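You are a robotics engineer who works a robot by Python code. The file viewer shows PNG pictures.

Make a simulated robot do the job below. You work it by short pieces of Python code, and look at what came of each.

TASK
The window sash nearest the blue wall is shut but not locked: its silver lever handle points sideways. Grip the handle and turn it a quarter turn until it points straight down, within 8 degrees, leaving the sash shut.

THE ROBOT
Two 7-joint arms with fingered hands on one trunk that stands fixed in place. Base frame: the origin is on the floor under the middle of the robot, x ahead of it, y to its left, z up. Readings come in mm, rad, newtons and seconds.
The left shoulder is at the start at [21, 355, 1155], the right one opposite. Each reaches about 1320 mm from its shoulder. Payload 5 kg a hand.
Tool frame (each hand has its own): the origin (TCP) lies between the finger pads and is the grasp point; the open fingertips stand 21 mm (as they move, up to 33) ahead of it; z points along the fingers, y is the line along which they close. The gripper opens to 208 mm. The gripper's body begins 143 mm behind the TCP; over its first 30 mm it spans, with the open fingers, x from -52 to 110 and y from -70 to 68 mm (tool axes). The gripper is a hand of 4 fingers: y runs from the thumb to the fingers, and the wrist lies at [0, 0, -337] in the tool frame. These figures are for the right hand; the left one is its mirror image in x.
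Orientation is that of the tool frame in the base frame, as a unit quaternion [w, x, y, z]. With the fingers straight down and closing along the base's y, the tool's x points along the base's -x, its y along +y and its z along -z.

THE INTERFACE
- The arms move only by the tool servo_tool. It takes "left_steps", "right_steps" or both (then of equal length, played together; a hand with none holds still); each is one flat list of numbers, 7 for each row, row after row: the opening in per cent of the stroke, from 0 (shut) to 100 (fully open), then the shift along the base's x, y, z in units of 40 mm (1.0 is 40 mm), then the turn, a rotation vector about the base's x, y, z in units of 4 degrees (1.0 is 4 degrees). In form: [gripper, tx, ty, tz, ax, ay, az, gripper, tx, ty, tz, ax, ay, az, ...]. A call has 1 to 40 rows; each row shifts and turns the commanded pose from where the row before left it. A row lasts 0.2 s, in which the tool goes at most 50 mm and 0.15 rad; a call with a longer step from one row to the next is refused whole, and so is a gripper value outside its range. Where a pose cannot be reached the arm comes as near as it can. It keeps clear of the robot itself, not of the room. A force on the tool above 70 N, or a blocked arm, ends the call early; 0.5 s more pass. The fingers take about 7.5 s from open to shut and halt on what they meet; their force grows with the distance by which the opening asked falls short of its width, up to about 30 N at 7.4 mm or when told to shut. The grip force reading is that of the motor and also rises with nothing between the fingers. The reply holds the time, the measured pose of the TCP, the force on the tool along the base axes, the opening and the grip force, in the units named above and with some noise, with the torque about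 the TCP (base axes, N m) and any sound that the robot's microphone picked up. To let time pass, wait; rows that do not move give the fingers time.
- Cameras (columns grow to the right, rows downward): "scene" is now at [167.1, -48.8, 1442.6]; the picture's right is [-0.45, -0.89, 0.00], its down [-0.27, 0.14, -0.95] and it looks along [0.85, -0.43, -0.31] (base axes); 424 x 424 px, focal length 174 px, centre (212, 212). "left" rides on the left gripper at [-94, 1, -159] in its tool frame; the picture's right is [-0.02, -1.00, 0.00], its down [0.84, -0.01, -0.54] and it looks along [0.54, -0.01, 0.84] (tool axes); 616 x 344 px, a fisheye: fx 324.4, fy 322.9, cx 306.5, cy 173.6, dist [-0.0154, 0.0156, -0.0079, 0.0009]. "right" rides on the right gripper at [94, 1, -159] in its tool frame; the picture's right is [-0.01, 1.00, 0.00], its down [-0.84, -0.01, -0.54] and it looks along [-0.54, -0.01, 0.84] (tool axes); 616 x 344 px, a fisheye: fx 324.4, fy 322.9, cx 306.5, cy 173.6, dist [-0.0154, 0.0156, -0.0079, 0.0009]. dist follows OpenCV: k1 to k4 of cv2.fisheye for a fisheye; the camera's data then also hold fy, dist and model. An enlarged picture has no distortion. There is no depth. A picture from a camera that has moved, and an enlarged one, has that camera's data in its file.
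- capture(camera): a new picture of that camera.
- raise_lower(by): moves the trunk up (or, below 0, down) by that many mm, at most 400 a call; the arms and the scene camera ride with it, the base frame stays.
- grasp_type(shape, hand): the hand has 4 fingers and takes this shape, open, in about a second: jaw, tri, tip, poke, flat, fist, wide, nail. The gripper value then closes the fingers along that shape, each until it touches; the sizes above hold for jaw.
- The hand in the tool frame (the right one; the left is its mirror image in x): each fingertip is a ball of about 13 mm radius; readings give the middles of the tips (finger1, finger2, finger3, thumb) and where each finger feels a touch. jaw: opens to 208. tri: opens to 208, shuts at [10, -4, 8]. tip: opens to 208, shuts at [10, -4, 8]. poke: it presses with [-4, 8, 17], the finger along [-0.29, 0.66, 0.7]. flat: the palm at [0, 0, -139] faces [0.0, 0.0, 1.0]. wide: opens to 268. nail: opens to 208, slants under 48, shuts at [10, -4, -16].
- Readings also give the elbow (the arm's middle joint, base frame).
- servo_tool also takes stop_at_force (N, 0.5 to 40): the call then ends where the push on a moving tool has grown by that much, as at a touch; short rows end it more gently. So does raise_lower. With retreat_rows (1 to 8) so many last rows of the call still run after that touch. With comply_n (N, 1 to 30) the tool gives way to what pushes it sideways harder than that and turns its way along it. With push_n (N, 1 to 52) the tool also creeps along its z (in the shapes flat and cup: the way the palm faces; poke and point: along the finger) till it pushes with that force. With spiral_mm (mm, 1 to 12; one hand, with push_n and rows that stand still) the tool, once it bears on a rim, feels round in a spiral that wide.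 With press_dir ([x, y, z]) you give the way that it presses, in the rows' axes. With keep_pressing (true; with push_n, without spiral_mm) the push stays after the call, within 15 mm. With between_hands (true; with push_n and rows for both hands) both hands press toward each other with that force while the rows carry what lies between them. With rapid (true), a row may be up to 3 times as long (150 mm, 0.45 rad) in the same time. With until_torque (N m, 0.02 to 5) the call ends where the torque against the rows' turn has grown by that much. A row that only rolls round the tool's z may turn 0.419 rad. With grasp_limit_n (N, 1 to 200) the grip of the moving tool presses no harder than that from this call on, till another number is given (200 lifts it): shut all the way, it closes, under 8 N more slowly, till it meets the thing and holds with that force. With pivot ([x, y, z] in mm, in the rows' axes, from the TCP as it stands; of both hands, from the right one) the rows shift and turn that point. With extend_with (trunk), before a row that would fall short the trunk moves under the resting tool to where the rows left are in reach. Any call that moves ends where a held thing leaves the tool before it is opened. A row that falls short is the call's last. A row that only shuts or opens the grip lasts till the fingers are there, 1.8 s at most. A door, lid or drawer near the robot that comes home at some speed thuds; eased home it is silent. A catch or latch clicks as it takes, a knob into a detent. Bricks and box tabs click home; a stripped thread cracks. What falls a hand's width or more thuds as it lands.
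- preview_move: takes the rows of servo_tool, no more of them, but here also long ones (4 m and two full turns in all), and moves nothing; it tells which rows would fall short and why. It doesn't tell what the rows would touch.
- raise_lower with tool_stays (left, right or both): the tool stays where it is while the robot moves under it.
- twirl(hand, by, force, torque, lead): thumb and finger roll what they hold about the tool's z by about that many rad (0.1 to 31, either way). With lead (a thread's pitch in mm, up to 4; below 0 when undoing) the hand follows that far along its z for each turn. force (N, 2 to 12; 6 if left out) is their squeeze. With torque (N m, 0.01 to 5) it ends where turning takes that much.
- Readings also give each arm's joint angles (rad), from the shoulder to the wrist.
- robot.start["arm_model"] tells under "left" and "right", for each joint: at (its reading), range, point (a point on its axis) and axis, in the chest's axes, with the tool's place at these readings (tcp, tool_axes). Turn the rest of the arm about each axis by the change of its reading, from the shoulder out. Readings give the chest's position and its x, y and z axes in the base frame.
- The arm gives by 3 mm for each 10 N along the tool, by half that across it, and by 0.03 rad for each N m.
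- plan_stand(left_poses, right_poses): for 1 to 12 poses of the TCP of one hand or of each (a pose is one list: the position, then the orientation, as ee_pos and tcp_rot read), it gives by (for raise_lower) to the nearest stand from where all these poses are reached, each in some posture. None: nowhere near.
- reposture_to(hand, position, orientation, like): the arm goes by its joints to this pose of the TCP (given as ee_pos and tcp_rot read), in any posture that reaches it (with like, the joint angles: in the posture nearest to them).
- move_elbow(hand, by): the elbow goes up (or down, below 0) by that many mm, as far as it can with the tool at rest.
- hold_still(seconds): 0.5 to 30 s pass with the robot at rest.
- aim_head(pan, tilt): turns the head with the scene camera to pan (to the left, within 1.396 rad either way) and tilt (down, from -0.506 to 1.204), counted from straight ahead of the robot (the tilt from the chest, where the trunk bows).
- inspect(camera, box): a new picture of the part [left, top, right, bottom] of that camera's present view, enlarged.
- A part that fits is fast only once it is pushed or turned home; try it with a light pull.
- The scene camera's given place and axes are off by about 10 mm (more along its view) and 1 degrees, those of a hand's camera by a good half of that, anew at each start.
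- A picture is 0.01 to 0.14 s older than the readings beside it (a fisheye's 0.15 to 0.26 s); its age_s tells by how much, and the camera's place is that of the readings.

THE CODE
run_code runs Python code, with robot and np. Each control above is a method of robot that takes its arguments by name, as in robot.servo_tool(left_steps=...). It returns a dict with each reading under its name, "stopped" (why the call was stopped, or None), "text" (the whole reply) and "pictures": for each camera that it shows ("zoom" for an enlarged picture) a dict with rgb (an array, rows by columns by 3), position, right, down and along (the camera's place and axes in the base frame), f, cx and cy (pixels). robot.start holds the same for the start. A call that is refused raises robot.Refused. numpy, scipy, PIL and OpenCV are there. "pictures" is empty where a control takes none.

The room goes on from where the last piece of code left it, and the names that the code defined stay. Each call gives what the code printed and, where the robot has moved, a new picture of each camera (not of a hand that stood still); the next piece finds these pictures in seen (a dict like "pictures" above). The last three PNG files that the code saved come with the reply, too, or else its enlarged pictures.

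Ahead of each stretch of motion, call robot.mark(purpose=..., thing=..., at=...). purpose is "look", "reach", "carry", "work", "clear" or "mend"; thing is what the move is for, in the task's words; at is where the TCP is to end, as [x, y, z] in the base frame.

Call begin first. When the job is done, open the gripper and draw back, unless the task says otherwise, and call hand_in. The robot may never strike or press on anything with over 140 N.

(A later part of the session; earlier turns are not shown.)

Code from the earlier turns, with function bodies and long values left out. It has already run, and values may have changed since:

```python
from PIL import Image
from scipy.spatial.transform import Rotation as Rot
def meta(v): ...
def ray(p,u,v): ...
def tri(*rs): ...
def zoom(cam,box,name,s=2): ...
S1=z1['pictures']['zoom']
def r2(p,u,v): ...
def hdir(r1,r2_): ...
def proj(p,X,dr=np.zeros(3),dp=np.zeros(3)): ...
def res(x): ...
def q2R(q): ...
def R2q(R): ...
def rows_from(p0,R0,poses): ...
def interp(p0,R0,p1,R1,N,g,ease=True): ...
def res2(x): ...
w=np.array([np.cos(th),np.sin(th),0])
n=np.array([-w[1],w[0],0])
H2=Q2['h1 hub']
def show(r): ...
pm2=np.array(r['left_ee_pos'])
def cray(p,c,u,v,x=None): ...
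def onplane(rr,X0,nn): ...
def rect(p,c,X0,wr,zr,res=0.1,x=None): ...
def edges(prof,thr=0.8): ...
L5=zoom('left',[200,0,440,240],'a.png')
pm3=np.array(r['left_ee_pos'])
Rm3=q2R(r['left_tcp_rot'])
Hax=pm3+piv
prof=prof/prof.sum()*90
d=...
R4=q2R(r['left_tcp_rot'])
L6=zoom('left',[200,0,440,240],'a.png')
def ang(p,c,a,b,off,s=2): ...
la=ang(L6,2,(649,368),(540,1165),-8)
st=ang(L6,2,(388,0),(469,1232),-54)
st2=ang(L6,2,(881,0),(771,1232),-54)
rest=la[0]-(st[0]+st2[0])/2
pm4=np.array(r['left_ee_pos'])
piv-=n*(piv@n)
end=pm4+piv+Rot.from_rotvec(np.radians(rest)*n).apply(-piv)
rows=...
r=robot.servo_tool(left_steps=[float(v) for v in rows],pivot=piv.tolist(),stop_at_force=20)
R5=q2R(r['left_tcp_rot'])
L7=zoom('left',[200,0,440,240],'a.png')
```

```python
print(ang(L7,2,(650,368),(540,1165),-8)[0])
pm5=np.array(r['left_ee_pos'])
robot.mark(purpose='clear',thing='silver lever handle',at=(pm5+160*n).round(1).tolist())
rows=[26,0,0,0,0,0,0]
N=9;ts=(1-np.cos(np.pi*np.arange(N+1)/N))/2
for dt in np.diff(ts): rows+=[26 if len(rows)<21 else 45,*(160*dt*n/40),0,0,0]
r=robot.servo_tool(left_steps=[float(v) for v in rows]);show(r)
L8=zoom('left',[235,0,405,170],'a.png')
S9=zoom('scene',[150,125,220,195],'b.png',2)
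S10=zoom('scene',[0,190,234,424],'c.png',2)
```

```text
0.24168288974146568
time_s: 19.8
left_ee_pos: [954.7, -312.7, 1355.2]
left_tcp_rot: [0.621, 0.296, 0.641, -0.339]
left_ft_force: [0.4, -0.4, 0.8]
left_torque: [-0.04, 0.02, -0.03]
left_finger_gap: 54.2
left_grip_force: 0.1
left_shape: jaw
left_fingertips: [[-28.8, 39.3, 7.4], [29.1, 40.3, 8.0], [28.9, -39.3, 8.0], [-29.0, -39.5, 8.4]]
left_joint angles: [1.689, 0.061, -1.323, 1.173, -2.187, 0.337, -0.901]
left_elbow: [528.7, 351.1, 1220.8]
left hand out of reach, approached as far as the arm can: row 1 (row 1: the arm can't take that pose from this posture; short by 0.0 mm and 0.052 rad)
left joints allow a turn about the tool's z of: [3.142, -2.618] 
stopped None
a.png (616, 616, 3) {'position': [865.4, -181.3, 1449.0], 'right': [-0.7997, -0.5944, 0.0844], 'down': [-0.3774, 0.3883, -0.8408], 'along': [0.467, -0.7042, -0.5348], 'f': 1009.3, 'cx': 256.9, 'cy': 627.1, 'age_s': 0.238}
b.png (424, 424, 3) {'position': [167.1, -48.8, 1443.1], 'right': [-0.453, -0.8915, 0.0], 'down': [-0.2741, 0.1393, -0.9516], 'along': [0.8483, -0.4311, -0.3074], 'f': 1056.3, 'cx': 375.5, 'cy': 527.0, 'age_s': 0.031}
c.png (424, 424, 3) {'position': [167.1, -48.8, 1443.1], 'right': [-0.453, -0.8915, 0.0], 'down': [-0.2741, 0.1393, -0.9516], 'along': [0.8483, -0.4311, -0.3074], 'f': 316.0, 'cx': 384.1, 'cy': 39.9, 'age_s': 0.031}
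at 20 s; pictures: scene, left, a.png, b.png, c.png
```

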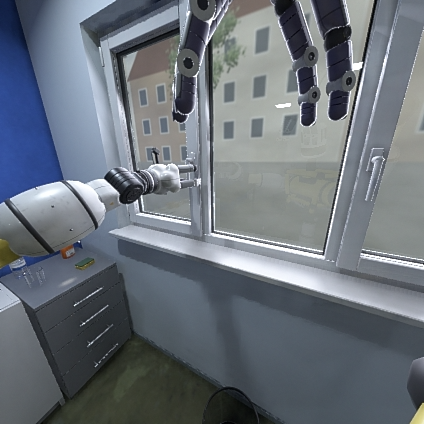

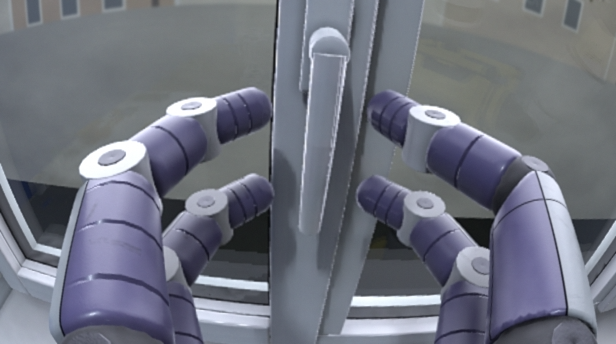

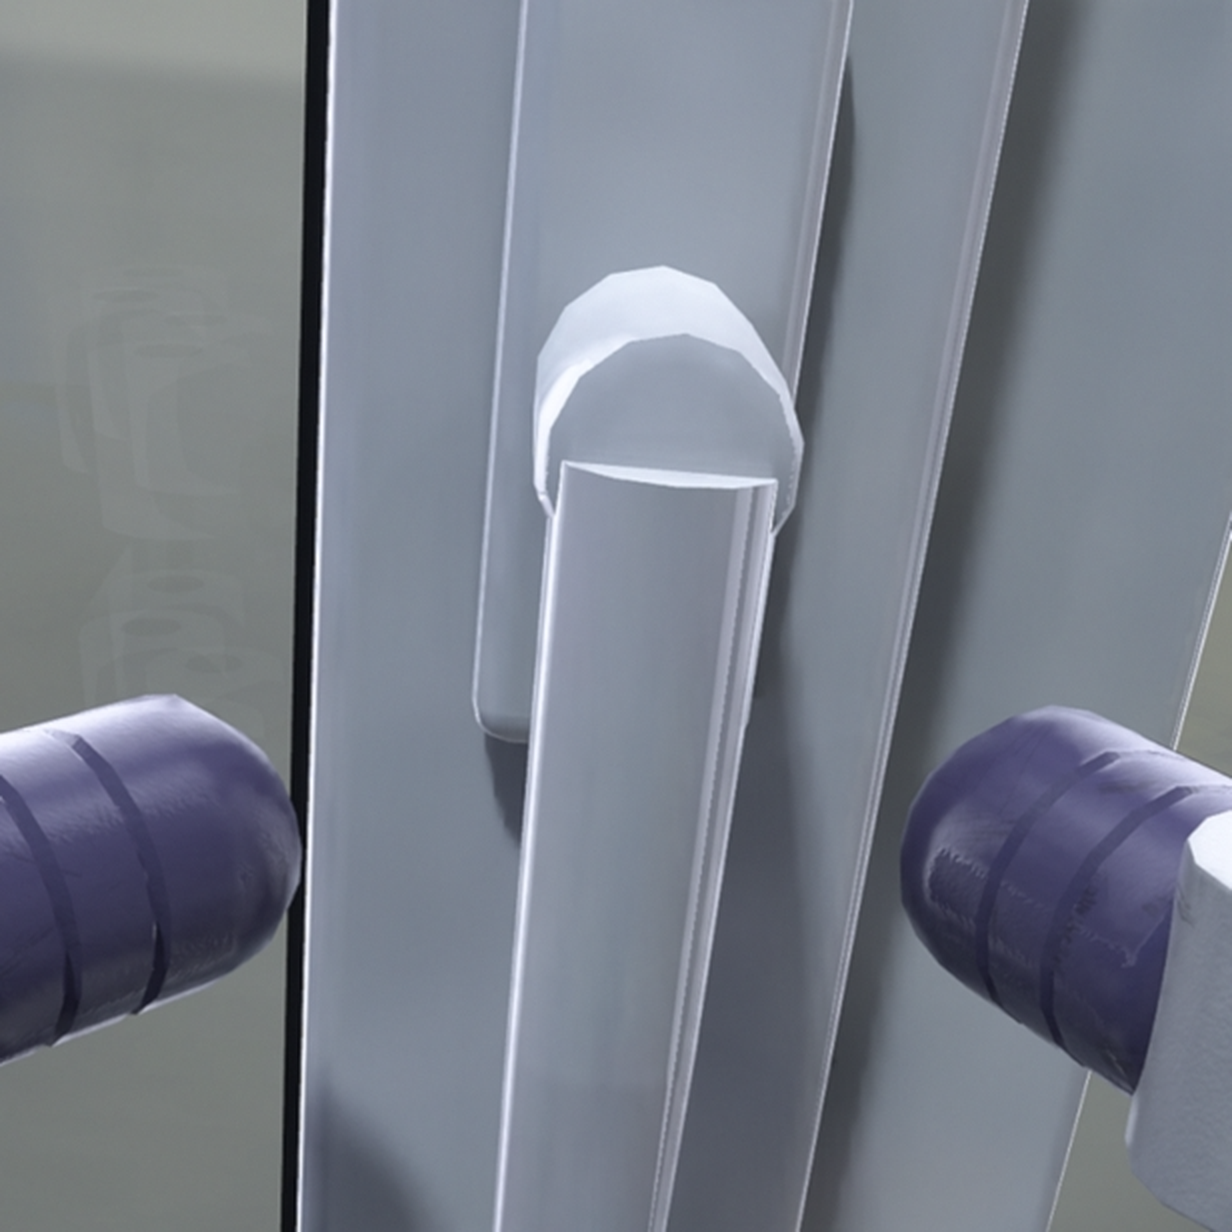

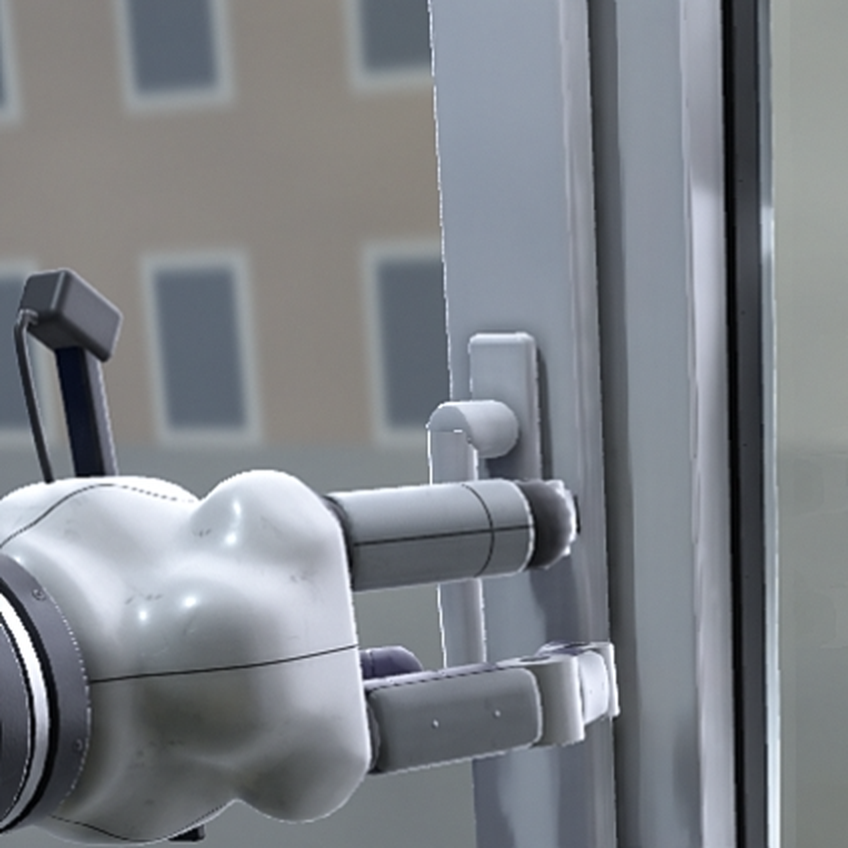

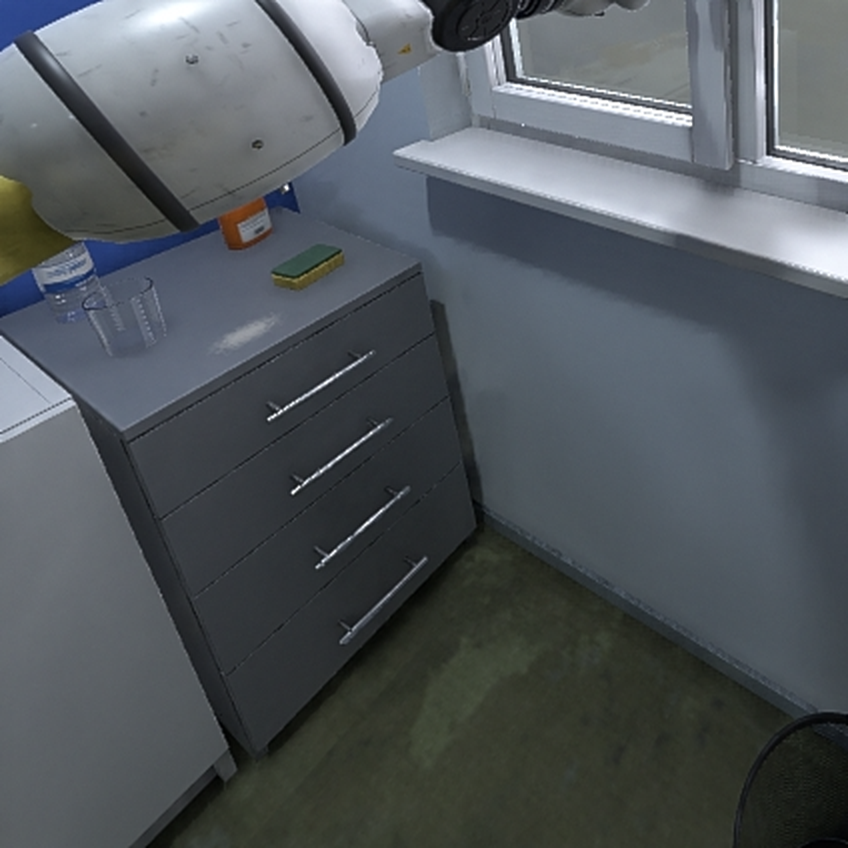

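```python
pm6=np.array(r['left_ee_pos'])
rows=[]
for dt in np.diff(ts): rows+=[45,*(160*dt*n/40),0,0,0]
rows=[float(v) for v in rows]
pv=robot.preview_move(left_steps=rows)['text'];print(pv)
if 'every row is in reach' in pv:
    robot.mark(purpose='clear',thing='silver lever handle',at=(pm6+160*n).round(1).tolist())
    r=robot.servo_tool(left_steps=rows);show(r)
    L8=zoom('left',[235,0,405,170],'a.png')
    S9=zoom('scene',[150,125,220,195],'b.png',2)
    Image.fromarray(np.hstack([S1['rgb'],S9['rgb']])).save('c.png')
```

```text
every row is in reach
left fingertips at the last pose, as now bent (base frame): [[893.0, -170.0, 1381.0], [891.0, -172.0, 1323.0], [826.0, -220.0, 1329.0], [829.0, -217.0, 1387.0]]
time_s: 21.9
left_ee_pos: [854.8, -190.0, 1355.2]
left_tcp_rot: [0.622, 0.295, 0.641, -0.34]
left_ft_force: [0.5, -0.6, -0.5]
left_torque: [-0.01, 0.04, -0.03]
left_finger_gap: 92.8
left_grip_force: 0.0
left_shape: jaw
left_fingertips: [[-29.4, 60.3, 8.7], [28.7, 58.6, 8.2], [29.4, -60.2, 8.9], [-29.3, -59.3, 7.9]]
left_joint angles: [1.593, 0.347, -1.194, 1.656, -2.36, 0.538, -0.735]
left_elbow: [514.5, 495.2, 1178.3]
left joints allow a turn about the tool's z of: [3.142, -3.491] 
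stopped None
a.png (616, 616, 3) {'position': [766.4, -54.9, 1450.5], 'right': [-0.8, -0.594, 0.0849], 'down': [-0.3769, 0.3875, -0.8413], 'along': [0.4668, -0.705, -0.5339], 'f': 1009.3, 'cx': 256.9, 'cy': 627.1, 'age_s': 0.234}
b.png (424, 424, 3) {'position': [167.1, -48.8, 1441.5], 'right': [-0.453, -0.8915, 0.0], 'down': [-0.2741, 0.1393, -0.9516], 'along': [0.8483, -0.4311, -0.3074], 'f': 1056.3, 'cx': 375.5, 'cy': 527.0, 'age_s': 0.028}
at 22 s; pictures: scene, left, a.png, b.png, c.png
```

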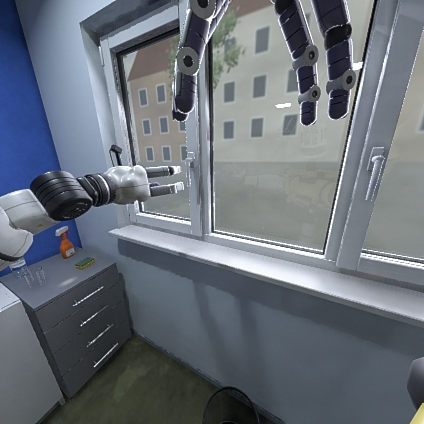

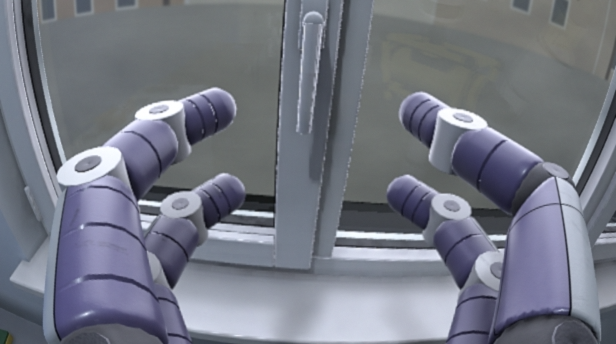

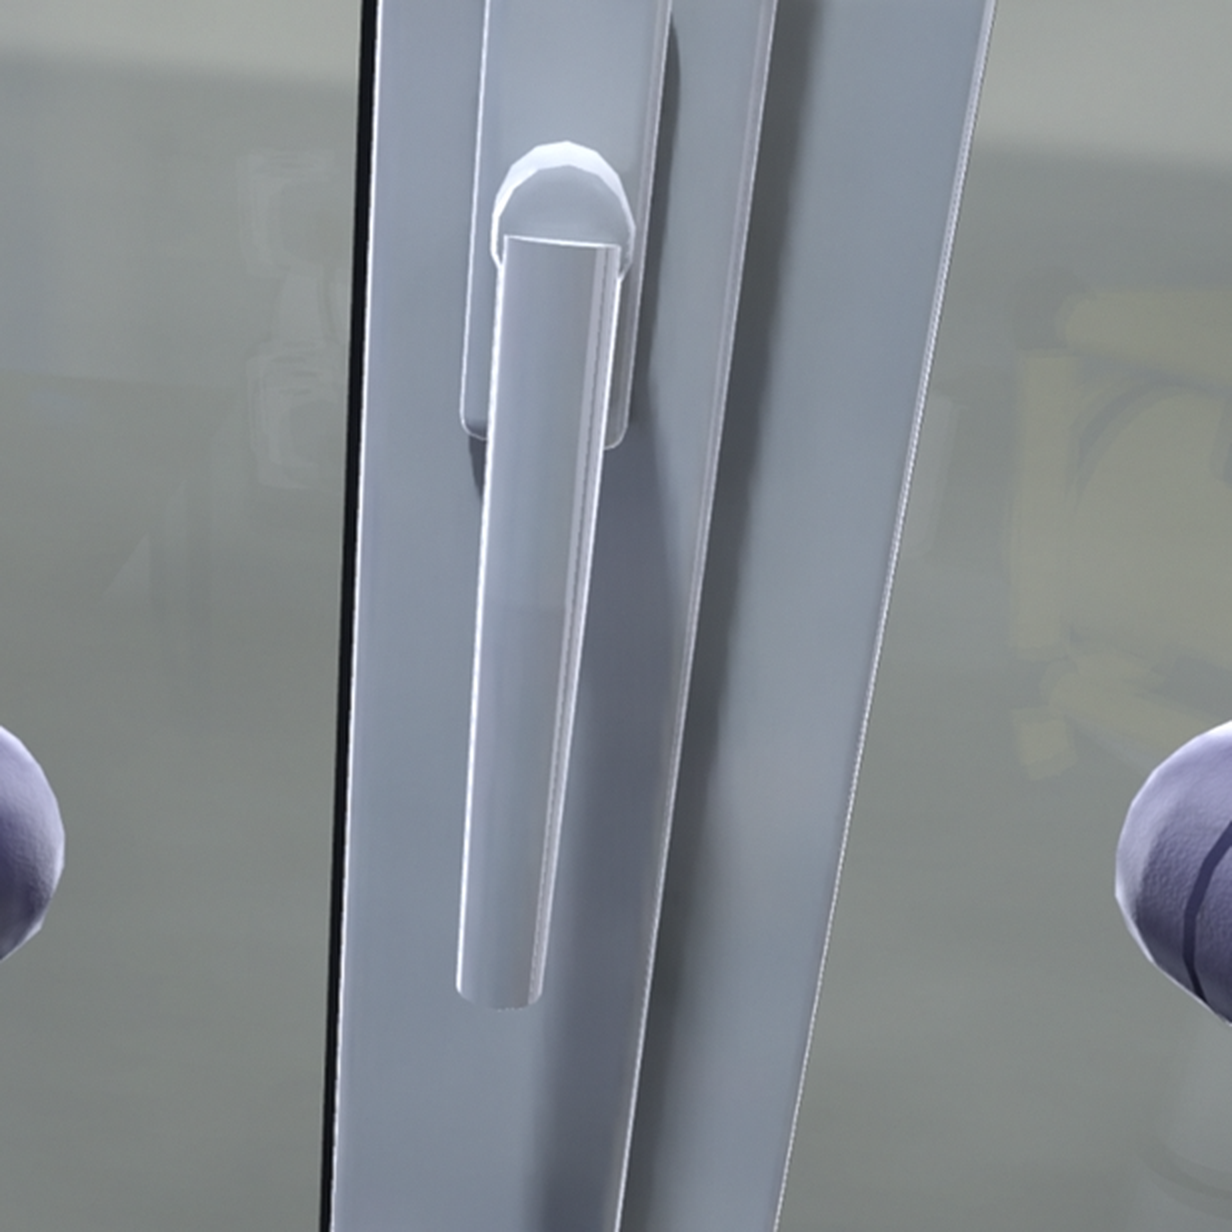

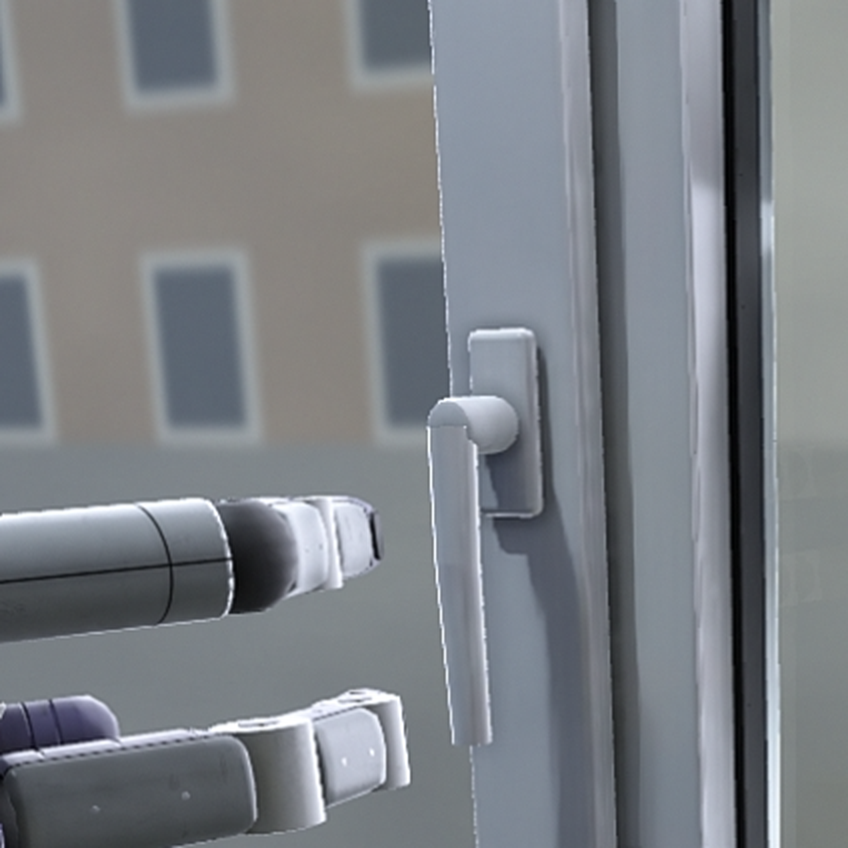

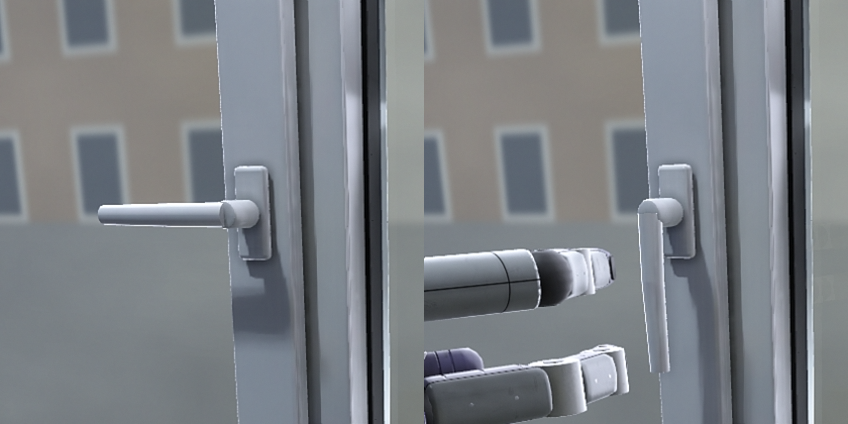

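```python
print('lever',ang(L8,2,(562,241),(499,993),-8)[0],'stile',ang(L8,2,(377,0),(331,1232),-54)[0],ang(L8,2,(778,0),(617,1232),-54)[0])
print('scene lever',ang(S9,0,(453,470),(472,742),-8)[0],'stile',ang(S9,0,(430,0),(478,848),-54)[0])
```

```text
lever 0.05677282336800059 stile 0.029947275678612686 0.2555728026094479
scene lever -1.0962943507200715 stile -0.18121057907377355
at 22 s; pictures: none, as the robot has not moved
```

Request:
hand_in()

```text
Handed in.
```

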